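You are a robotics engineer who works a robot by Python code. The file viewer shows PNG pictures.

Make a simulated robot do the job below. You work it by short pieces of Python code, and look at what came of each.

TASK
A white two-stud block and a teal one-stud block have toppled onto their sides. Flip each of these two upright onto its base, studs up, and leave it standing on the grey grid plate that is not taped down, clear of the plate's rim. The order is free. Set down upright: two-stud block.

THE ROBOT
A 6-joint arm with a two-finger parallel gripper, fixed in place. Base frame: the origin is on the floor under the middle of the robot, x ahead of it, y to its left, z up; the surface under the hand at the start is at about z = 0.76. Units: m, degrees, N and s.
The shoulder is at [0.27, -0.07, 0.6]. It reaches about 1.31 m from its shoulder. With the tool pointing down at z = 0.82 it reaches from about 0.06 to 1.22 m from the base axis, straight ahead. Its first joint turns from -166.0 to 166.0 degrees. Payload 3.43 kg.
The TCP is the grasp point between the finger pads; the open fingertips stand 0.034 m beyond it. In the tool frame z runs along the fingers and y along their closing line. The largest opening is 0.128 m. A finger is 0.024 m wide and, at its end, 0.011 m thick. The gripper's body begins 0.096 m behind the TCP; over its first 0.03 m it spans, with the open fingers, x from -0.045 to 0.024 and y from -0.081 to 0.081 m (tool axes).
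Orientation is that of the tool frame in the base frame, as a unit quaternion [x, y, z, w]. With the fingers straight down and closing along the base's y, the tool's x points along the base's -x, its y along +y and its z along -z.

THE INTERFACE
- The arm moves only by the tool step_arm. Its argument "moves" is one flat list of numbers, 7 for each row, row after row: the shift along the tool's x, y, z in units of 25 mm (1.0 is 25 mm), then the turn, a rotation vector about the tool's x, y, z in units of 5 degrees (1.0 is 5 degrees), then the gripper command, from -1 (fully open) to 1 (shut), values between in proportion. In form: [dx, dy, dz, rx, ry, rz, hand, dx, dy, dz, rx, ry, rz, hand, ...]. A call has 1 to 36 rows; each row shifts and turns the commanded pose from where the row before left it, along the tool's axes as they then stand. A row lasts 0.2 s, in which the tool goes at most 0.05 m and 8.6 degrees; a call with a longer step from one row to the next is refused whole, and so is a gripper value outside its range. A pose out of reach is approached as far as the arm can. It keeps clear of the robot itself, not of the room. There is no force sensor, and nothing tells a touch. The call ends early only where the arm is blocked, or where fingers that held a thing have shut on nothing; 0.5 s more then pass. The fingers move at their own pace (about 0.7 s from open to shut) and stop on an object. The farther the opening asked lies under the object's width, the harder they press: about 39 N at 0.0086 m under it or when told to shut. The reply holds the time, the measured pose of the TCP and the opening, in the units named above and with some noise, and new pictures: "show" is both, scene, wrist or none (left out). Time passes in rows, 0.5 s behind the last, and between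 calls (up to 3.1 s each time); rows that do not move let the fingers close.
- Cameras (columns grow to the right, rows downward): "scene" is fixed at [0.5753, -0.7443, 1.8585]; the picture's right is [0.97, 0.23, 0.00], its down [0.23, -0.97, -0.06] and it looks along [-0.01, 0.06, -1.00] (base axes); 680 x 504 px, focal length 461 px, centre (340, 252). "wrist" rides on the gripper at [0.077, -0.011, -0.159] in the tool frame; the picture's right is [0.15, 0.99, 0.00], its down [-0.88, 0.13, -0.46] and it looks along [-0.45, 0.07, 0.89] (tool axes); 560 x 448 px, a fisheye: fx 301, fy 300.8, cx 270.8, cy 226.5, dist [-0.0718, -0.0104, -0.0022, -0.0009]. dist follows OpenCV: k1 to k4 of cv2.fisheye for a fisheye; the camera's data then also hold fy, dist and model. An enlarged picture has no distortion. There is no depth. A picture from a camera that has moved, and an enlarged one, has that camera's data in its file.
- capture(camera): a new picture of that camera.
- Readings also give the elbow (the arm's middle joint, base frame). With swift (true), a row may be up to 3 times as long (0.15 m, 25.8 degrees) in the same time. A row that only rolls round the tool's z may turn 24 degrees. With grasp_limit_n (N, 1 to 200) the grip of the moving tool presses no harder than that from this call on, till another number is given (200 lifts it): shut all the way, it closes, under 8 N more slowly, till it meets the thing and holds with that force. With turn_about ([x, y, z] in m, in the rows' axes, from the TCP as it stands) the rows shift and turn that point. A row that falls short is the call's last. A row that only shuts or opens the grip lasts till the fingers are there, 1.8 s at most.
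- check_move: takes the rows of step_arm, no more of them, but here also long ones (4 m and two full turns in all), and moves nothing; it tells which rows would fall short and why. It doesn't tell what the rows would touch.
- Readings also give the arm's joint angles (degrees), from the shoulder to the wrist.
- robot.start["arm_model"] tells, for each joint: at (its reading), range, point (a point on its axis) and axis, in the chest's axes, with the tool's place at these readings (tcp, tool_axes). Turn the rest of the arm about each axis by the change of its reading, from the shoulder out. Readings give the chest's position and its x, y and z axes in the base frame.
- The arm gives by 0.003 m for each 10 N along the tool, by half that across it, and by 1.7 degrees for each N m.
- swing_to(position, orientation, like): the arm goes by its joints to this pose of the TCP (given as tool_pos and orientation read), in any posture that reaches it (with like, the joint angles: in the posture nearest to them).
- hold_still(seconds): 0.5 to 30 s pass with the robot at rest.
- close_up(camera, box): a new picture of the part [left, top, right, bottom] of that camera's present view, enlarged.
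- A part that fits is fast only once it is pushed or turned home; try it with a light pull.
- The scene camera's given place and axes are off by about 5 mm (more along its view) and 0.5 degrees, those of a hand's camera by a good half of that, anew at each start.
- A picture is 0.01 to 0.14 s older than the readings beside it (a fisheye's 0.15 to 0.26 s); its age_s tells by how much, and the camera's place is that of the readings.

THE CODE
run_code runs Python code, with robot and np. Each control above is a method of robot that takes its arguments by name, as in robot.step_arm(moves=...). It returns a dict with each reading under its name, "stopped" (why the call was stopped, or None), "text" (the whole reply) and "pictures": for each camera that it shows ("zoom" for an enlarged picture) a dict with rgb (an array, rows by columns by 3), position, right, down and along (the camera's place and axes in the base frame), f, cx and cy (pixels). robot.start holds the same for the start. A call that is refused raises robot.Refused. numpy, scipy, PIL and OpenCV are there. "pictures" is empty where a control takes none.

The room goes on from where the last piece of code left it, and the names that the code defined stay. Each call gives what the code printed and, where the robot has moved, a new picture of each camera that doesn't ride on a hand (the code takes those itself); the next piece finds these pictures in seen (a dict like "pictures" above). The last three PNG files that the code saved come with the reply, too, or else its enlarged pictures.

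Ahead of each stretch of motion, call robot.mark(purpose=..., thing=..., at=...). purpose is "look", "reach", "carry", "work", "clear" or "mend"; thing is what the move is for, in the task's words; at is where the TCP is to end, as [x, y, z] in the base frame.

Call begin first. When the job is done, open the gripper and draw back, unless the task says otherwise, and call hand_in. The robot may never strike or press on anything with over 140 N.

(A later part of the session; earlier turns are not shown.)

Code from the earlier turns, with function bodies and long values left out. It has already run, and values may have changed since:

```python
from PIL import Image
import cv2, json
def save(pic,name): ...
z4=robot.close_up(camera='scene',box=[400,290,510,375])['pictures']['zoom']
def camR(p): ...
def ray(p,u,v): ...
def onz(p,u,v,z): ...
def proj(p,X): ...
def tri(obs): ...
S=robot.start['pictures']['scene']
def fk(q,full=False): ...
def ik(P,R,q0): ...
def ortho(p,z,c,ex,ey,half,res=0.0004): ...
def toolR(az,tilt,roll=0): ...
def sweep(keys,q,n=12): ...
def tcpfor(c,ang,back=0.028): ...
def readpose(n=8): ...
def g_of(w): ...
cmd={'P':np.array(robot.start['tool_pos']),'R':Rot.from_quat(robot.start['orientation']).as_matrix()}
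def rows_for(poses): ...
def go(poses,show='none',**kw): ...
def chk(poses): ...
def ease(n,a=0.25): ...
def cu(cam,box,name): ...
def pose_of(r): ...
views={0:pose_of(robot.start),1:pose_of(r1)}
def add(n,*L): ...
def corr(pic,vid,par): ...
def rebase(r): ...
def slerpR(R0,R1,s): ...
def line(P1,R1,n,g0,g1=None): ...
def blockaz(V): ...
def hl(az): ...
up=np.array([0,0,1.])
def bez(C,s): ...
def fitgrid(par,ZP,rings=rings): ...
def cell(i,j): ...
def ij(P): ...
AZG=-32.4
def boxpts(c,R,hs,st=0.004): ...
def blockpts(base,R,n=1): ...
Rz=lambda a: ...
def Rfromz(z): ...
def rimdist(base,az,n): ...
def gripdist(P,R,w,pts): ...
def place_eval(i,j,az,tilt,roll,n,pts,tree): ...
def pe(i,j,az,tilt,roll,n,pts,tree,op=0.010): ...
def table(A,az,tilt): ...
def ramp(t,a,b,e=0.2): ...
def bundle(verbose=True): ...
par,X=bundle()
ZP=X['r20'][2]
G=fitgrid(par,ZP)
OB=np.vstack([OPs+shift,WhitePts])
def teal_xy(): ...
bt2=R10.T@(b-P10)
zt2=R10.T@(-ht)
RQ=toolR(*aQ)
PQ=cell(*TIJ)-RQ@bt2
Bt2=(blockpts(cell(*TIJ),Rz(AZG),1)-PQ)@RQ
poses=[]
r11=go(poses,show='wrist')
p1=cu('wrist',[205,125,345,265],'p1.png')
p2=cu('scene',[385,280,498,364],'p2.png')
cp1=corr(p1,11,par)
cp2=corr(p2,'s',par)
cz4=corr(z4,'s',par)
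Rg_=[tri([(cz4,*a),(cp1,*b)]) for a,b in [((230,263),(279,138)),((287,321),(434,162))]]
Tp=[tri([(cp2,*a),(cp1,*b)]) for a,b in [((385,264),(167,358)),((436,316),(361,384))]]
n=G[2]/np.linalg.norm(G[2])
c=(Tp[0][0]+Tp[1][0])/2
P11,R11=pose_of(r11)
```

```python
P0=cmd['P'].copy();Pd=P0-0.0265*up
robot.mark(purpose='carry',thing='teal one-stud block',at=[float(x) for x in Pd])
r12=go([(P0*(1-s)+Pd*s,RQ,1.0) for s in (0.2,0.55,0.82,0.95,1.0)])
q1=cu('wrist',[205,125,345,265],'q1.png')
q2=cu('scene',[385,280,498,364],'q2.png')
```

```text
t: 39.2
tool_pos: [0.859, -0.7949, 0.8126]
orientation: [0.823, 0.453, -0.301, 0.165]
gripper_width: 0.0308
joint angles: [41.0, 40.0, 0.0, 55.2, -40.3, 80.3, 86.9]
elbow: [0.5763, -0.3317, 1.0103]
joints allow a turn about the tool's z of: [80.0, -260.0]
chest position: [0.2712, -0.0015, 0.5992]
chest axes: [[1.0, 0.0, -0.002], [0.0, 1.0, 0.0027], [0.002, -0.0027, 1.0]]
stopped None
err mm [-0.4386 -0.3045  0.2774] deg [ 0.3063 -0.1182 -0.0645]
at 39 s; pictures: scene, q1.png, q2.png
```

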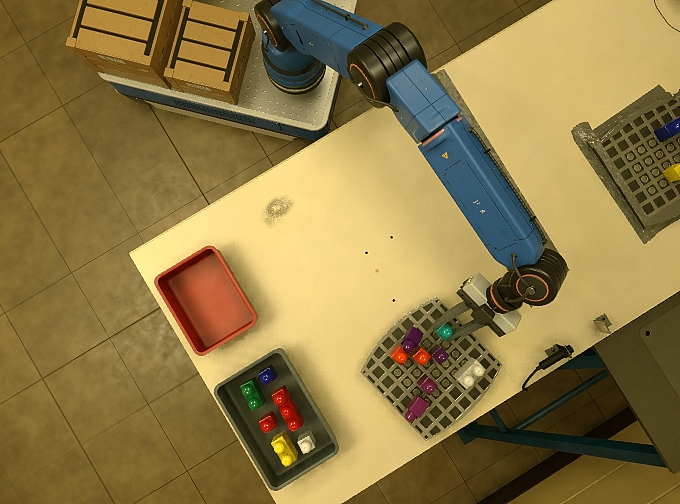

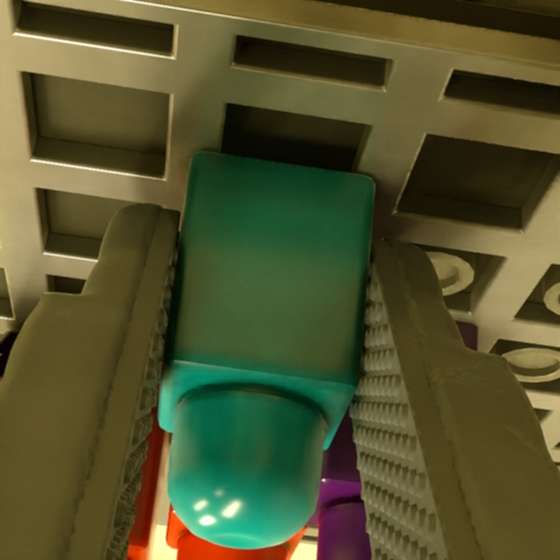

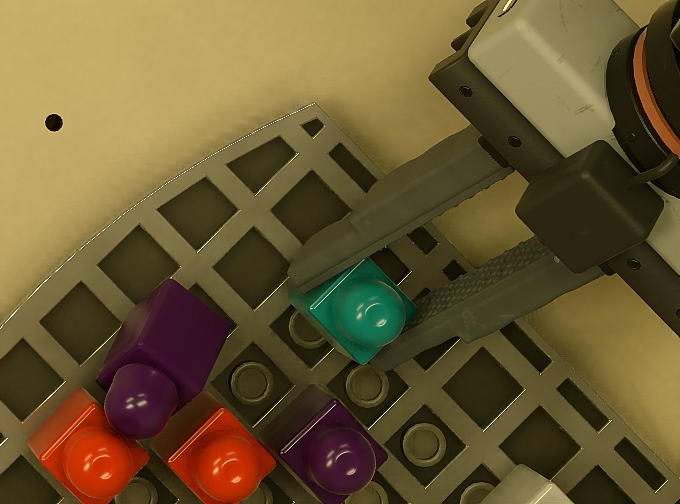

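```python
P0=cmd['P'].copy();Pe=P0+np.array([-0.01,0.075,0.10]);K=P0-0.06*RQ[:,2]+0.015*up
ss=ease(8,0.35)
poses=[(P0,RQ,g_of(0.054))]+[(bez([P0,K,Pe],s),RQ,g_of(0.054) if s<0.45 else -1.0) for s in ss]
TP=P0+Bt2@RQ.T
for P,R,g in poses:
    w=(1-g)*0.064;print(P,'others %.3f teal %.3f'%(gripdist(P,R,w,OB),gripdist(P,R,w+0.012,TP)))
t=chk(poses);assert 'every row is in reach' in t
robot.mark(purpose='clear',thing='teal one-stud block',at=[float(x) for x in Pe])
r13=go(poses,show='wrist')
s1=cu('scene',[345,285,520,450],'s1.png')
save(r13['pictures']['wrist'],'w13.png')
s2=cu('wrist',[230,70,450,250],'s2.png')
```

```text
[ 0.8594 -0.7946  0.8123] others 0.019 teal 0.011
[ 0.8608 -0.7923  0.8165] others 0.022 teal 0.011
[ 0.8642 -0.7854  0.8286] others 0.029 teal 0.010
[ 0.8674 -0.7734  0.8477] others 0.044 teal 0.014
[ 0.8673 -0.7594  0.8677] others 0.050 teal 0.051
[ 0.8635 -0.7446  0.8861] others 0.073 teal 0.059
[ 0.8569 -0.731   0.9011] others 0.094 teal 0.069
[ 0.8515 -0.7225  0.9096] others 0.103 teal 0.075
[ 0.8494 -0.7196  0.9123] others 0.106 teal 0.077
n 9 max step 24.474511823005564 max turn 0.0
every row is in reach
t: 41.8
tool_pos: [0.8489, -0.717, 0.9139]
orientation: [0.822, 0.455, -0.301, 0.165]
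gripper_width: 0.1283
joint angles: [37.5, 33.1, 0.0, 55.8, -40.0, 87.3, 85.2]
elbow: [0.5461, -0.2838, 1.0565]
joints allow a turn about the tool's z of: [80.0, -250.0]
chest position: [0.2711, -0.0013, 0.5992]
chest axes: [[1.0, 0.0, -0.0019], [0.0, 1.0, 0.0023], [0.0019, -0.0023, 1.0]]
stopped None
err mm [-0.5386  2.5955  1.5774] deg [ 0.3565 -0.0453  0.1756]
at 42 s; pictures: scene, s1.png, w13.png, s2.png
```

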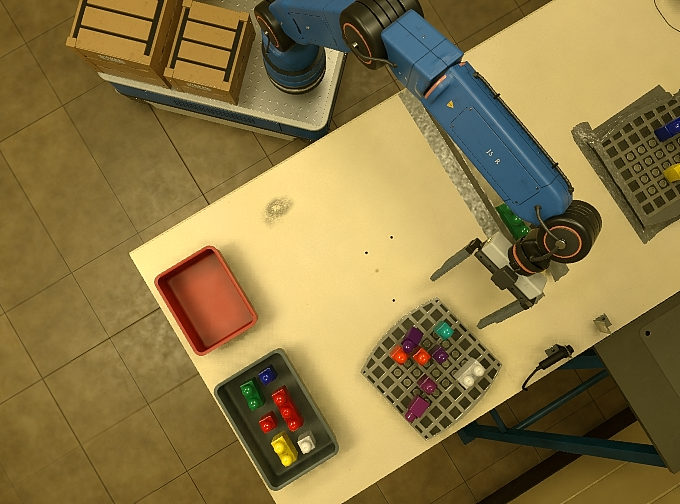

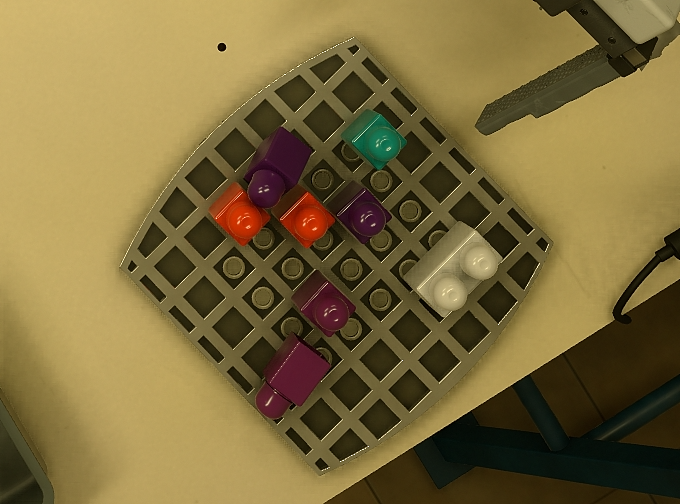

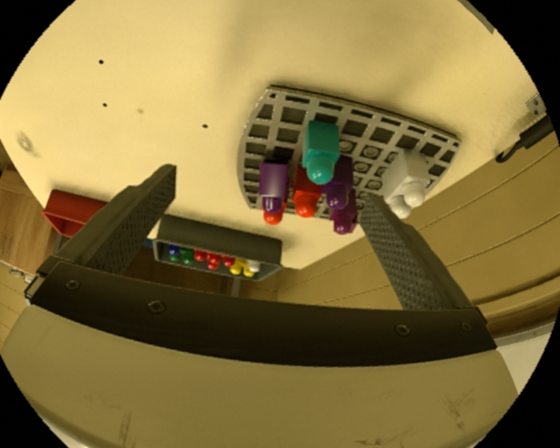

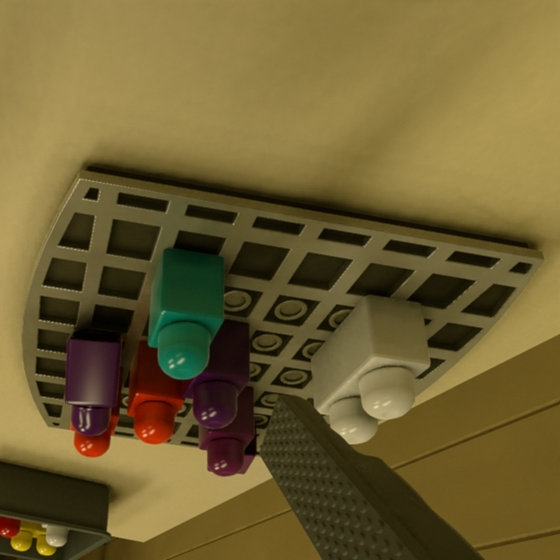

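```python
rim=np.array([cell(*c)[:2] for c in [(-1.9,1.95),(4.95,1.92),(5.48,.44),(5.72,-.98),(5.77,-2.38),(5.58,-3.89),(4.98,-5.92),(-1.93,-5.94),(-2.45,-4),(-2.6,-2),(-2.4,.24)]])
c=corr(s1,'s',par)
tc=onz(c,385,146,ZP+0.06);wc=(onz(c,482,262,ZP+0.06)+onz(c,451,294,ZP+0.06))/2
print('teal',ij(tc),rimdist(tc,AZG,1),'white',ij(wc),rimdist(wc,AZG,2))
now=robot.capture(camera='scene')['pictures']['scene']['rgb'].astype(np.float32)
df=np.abs(cv2.GaussianBlur(now,(3,3),0)-cv2.GaussianBlur(S['rgb'].astype(np.float32),(3,3),0)).max(2)
Image.fromarray(np.clip(df*4,0,255).astype(np.uint8)).save('diff.png')
```

```text
teal [-0.0092  0.4861] 0.03090399464104584 white [ 3.4002 -0.268 ] 0.03888942632424796
at 42 s; pictures: diff.png
```

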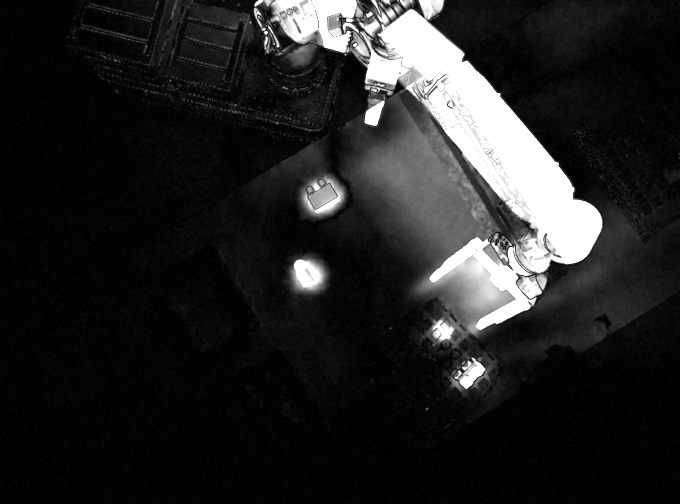

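Request:
hand_in()

```text
Handed in.
```

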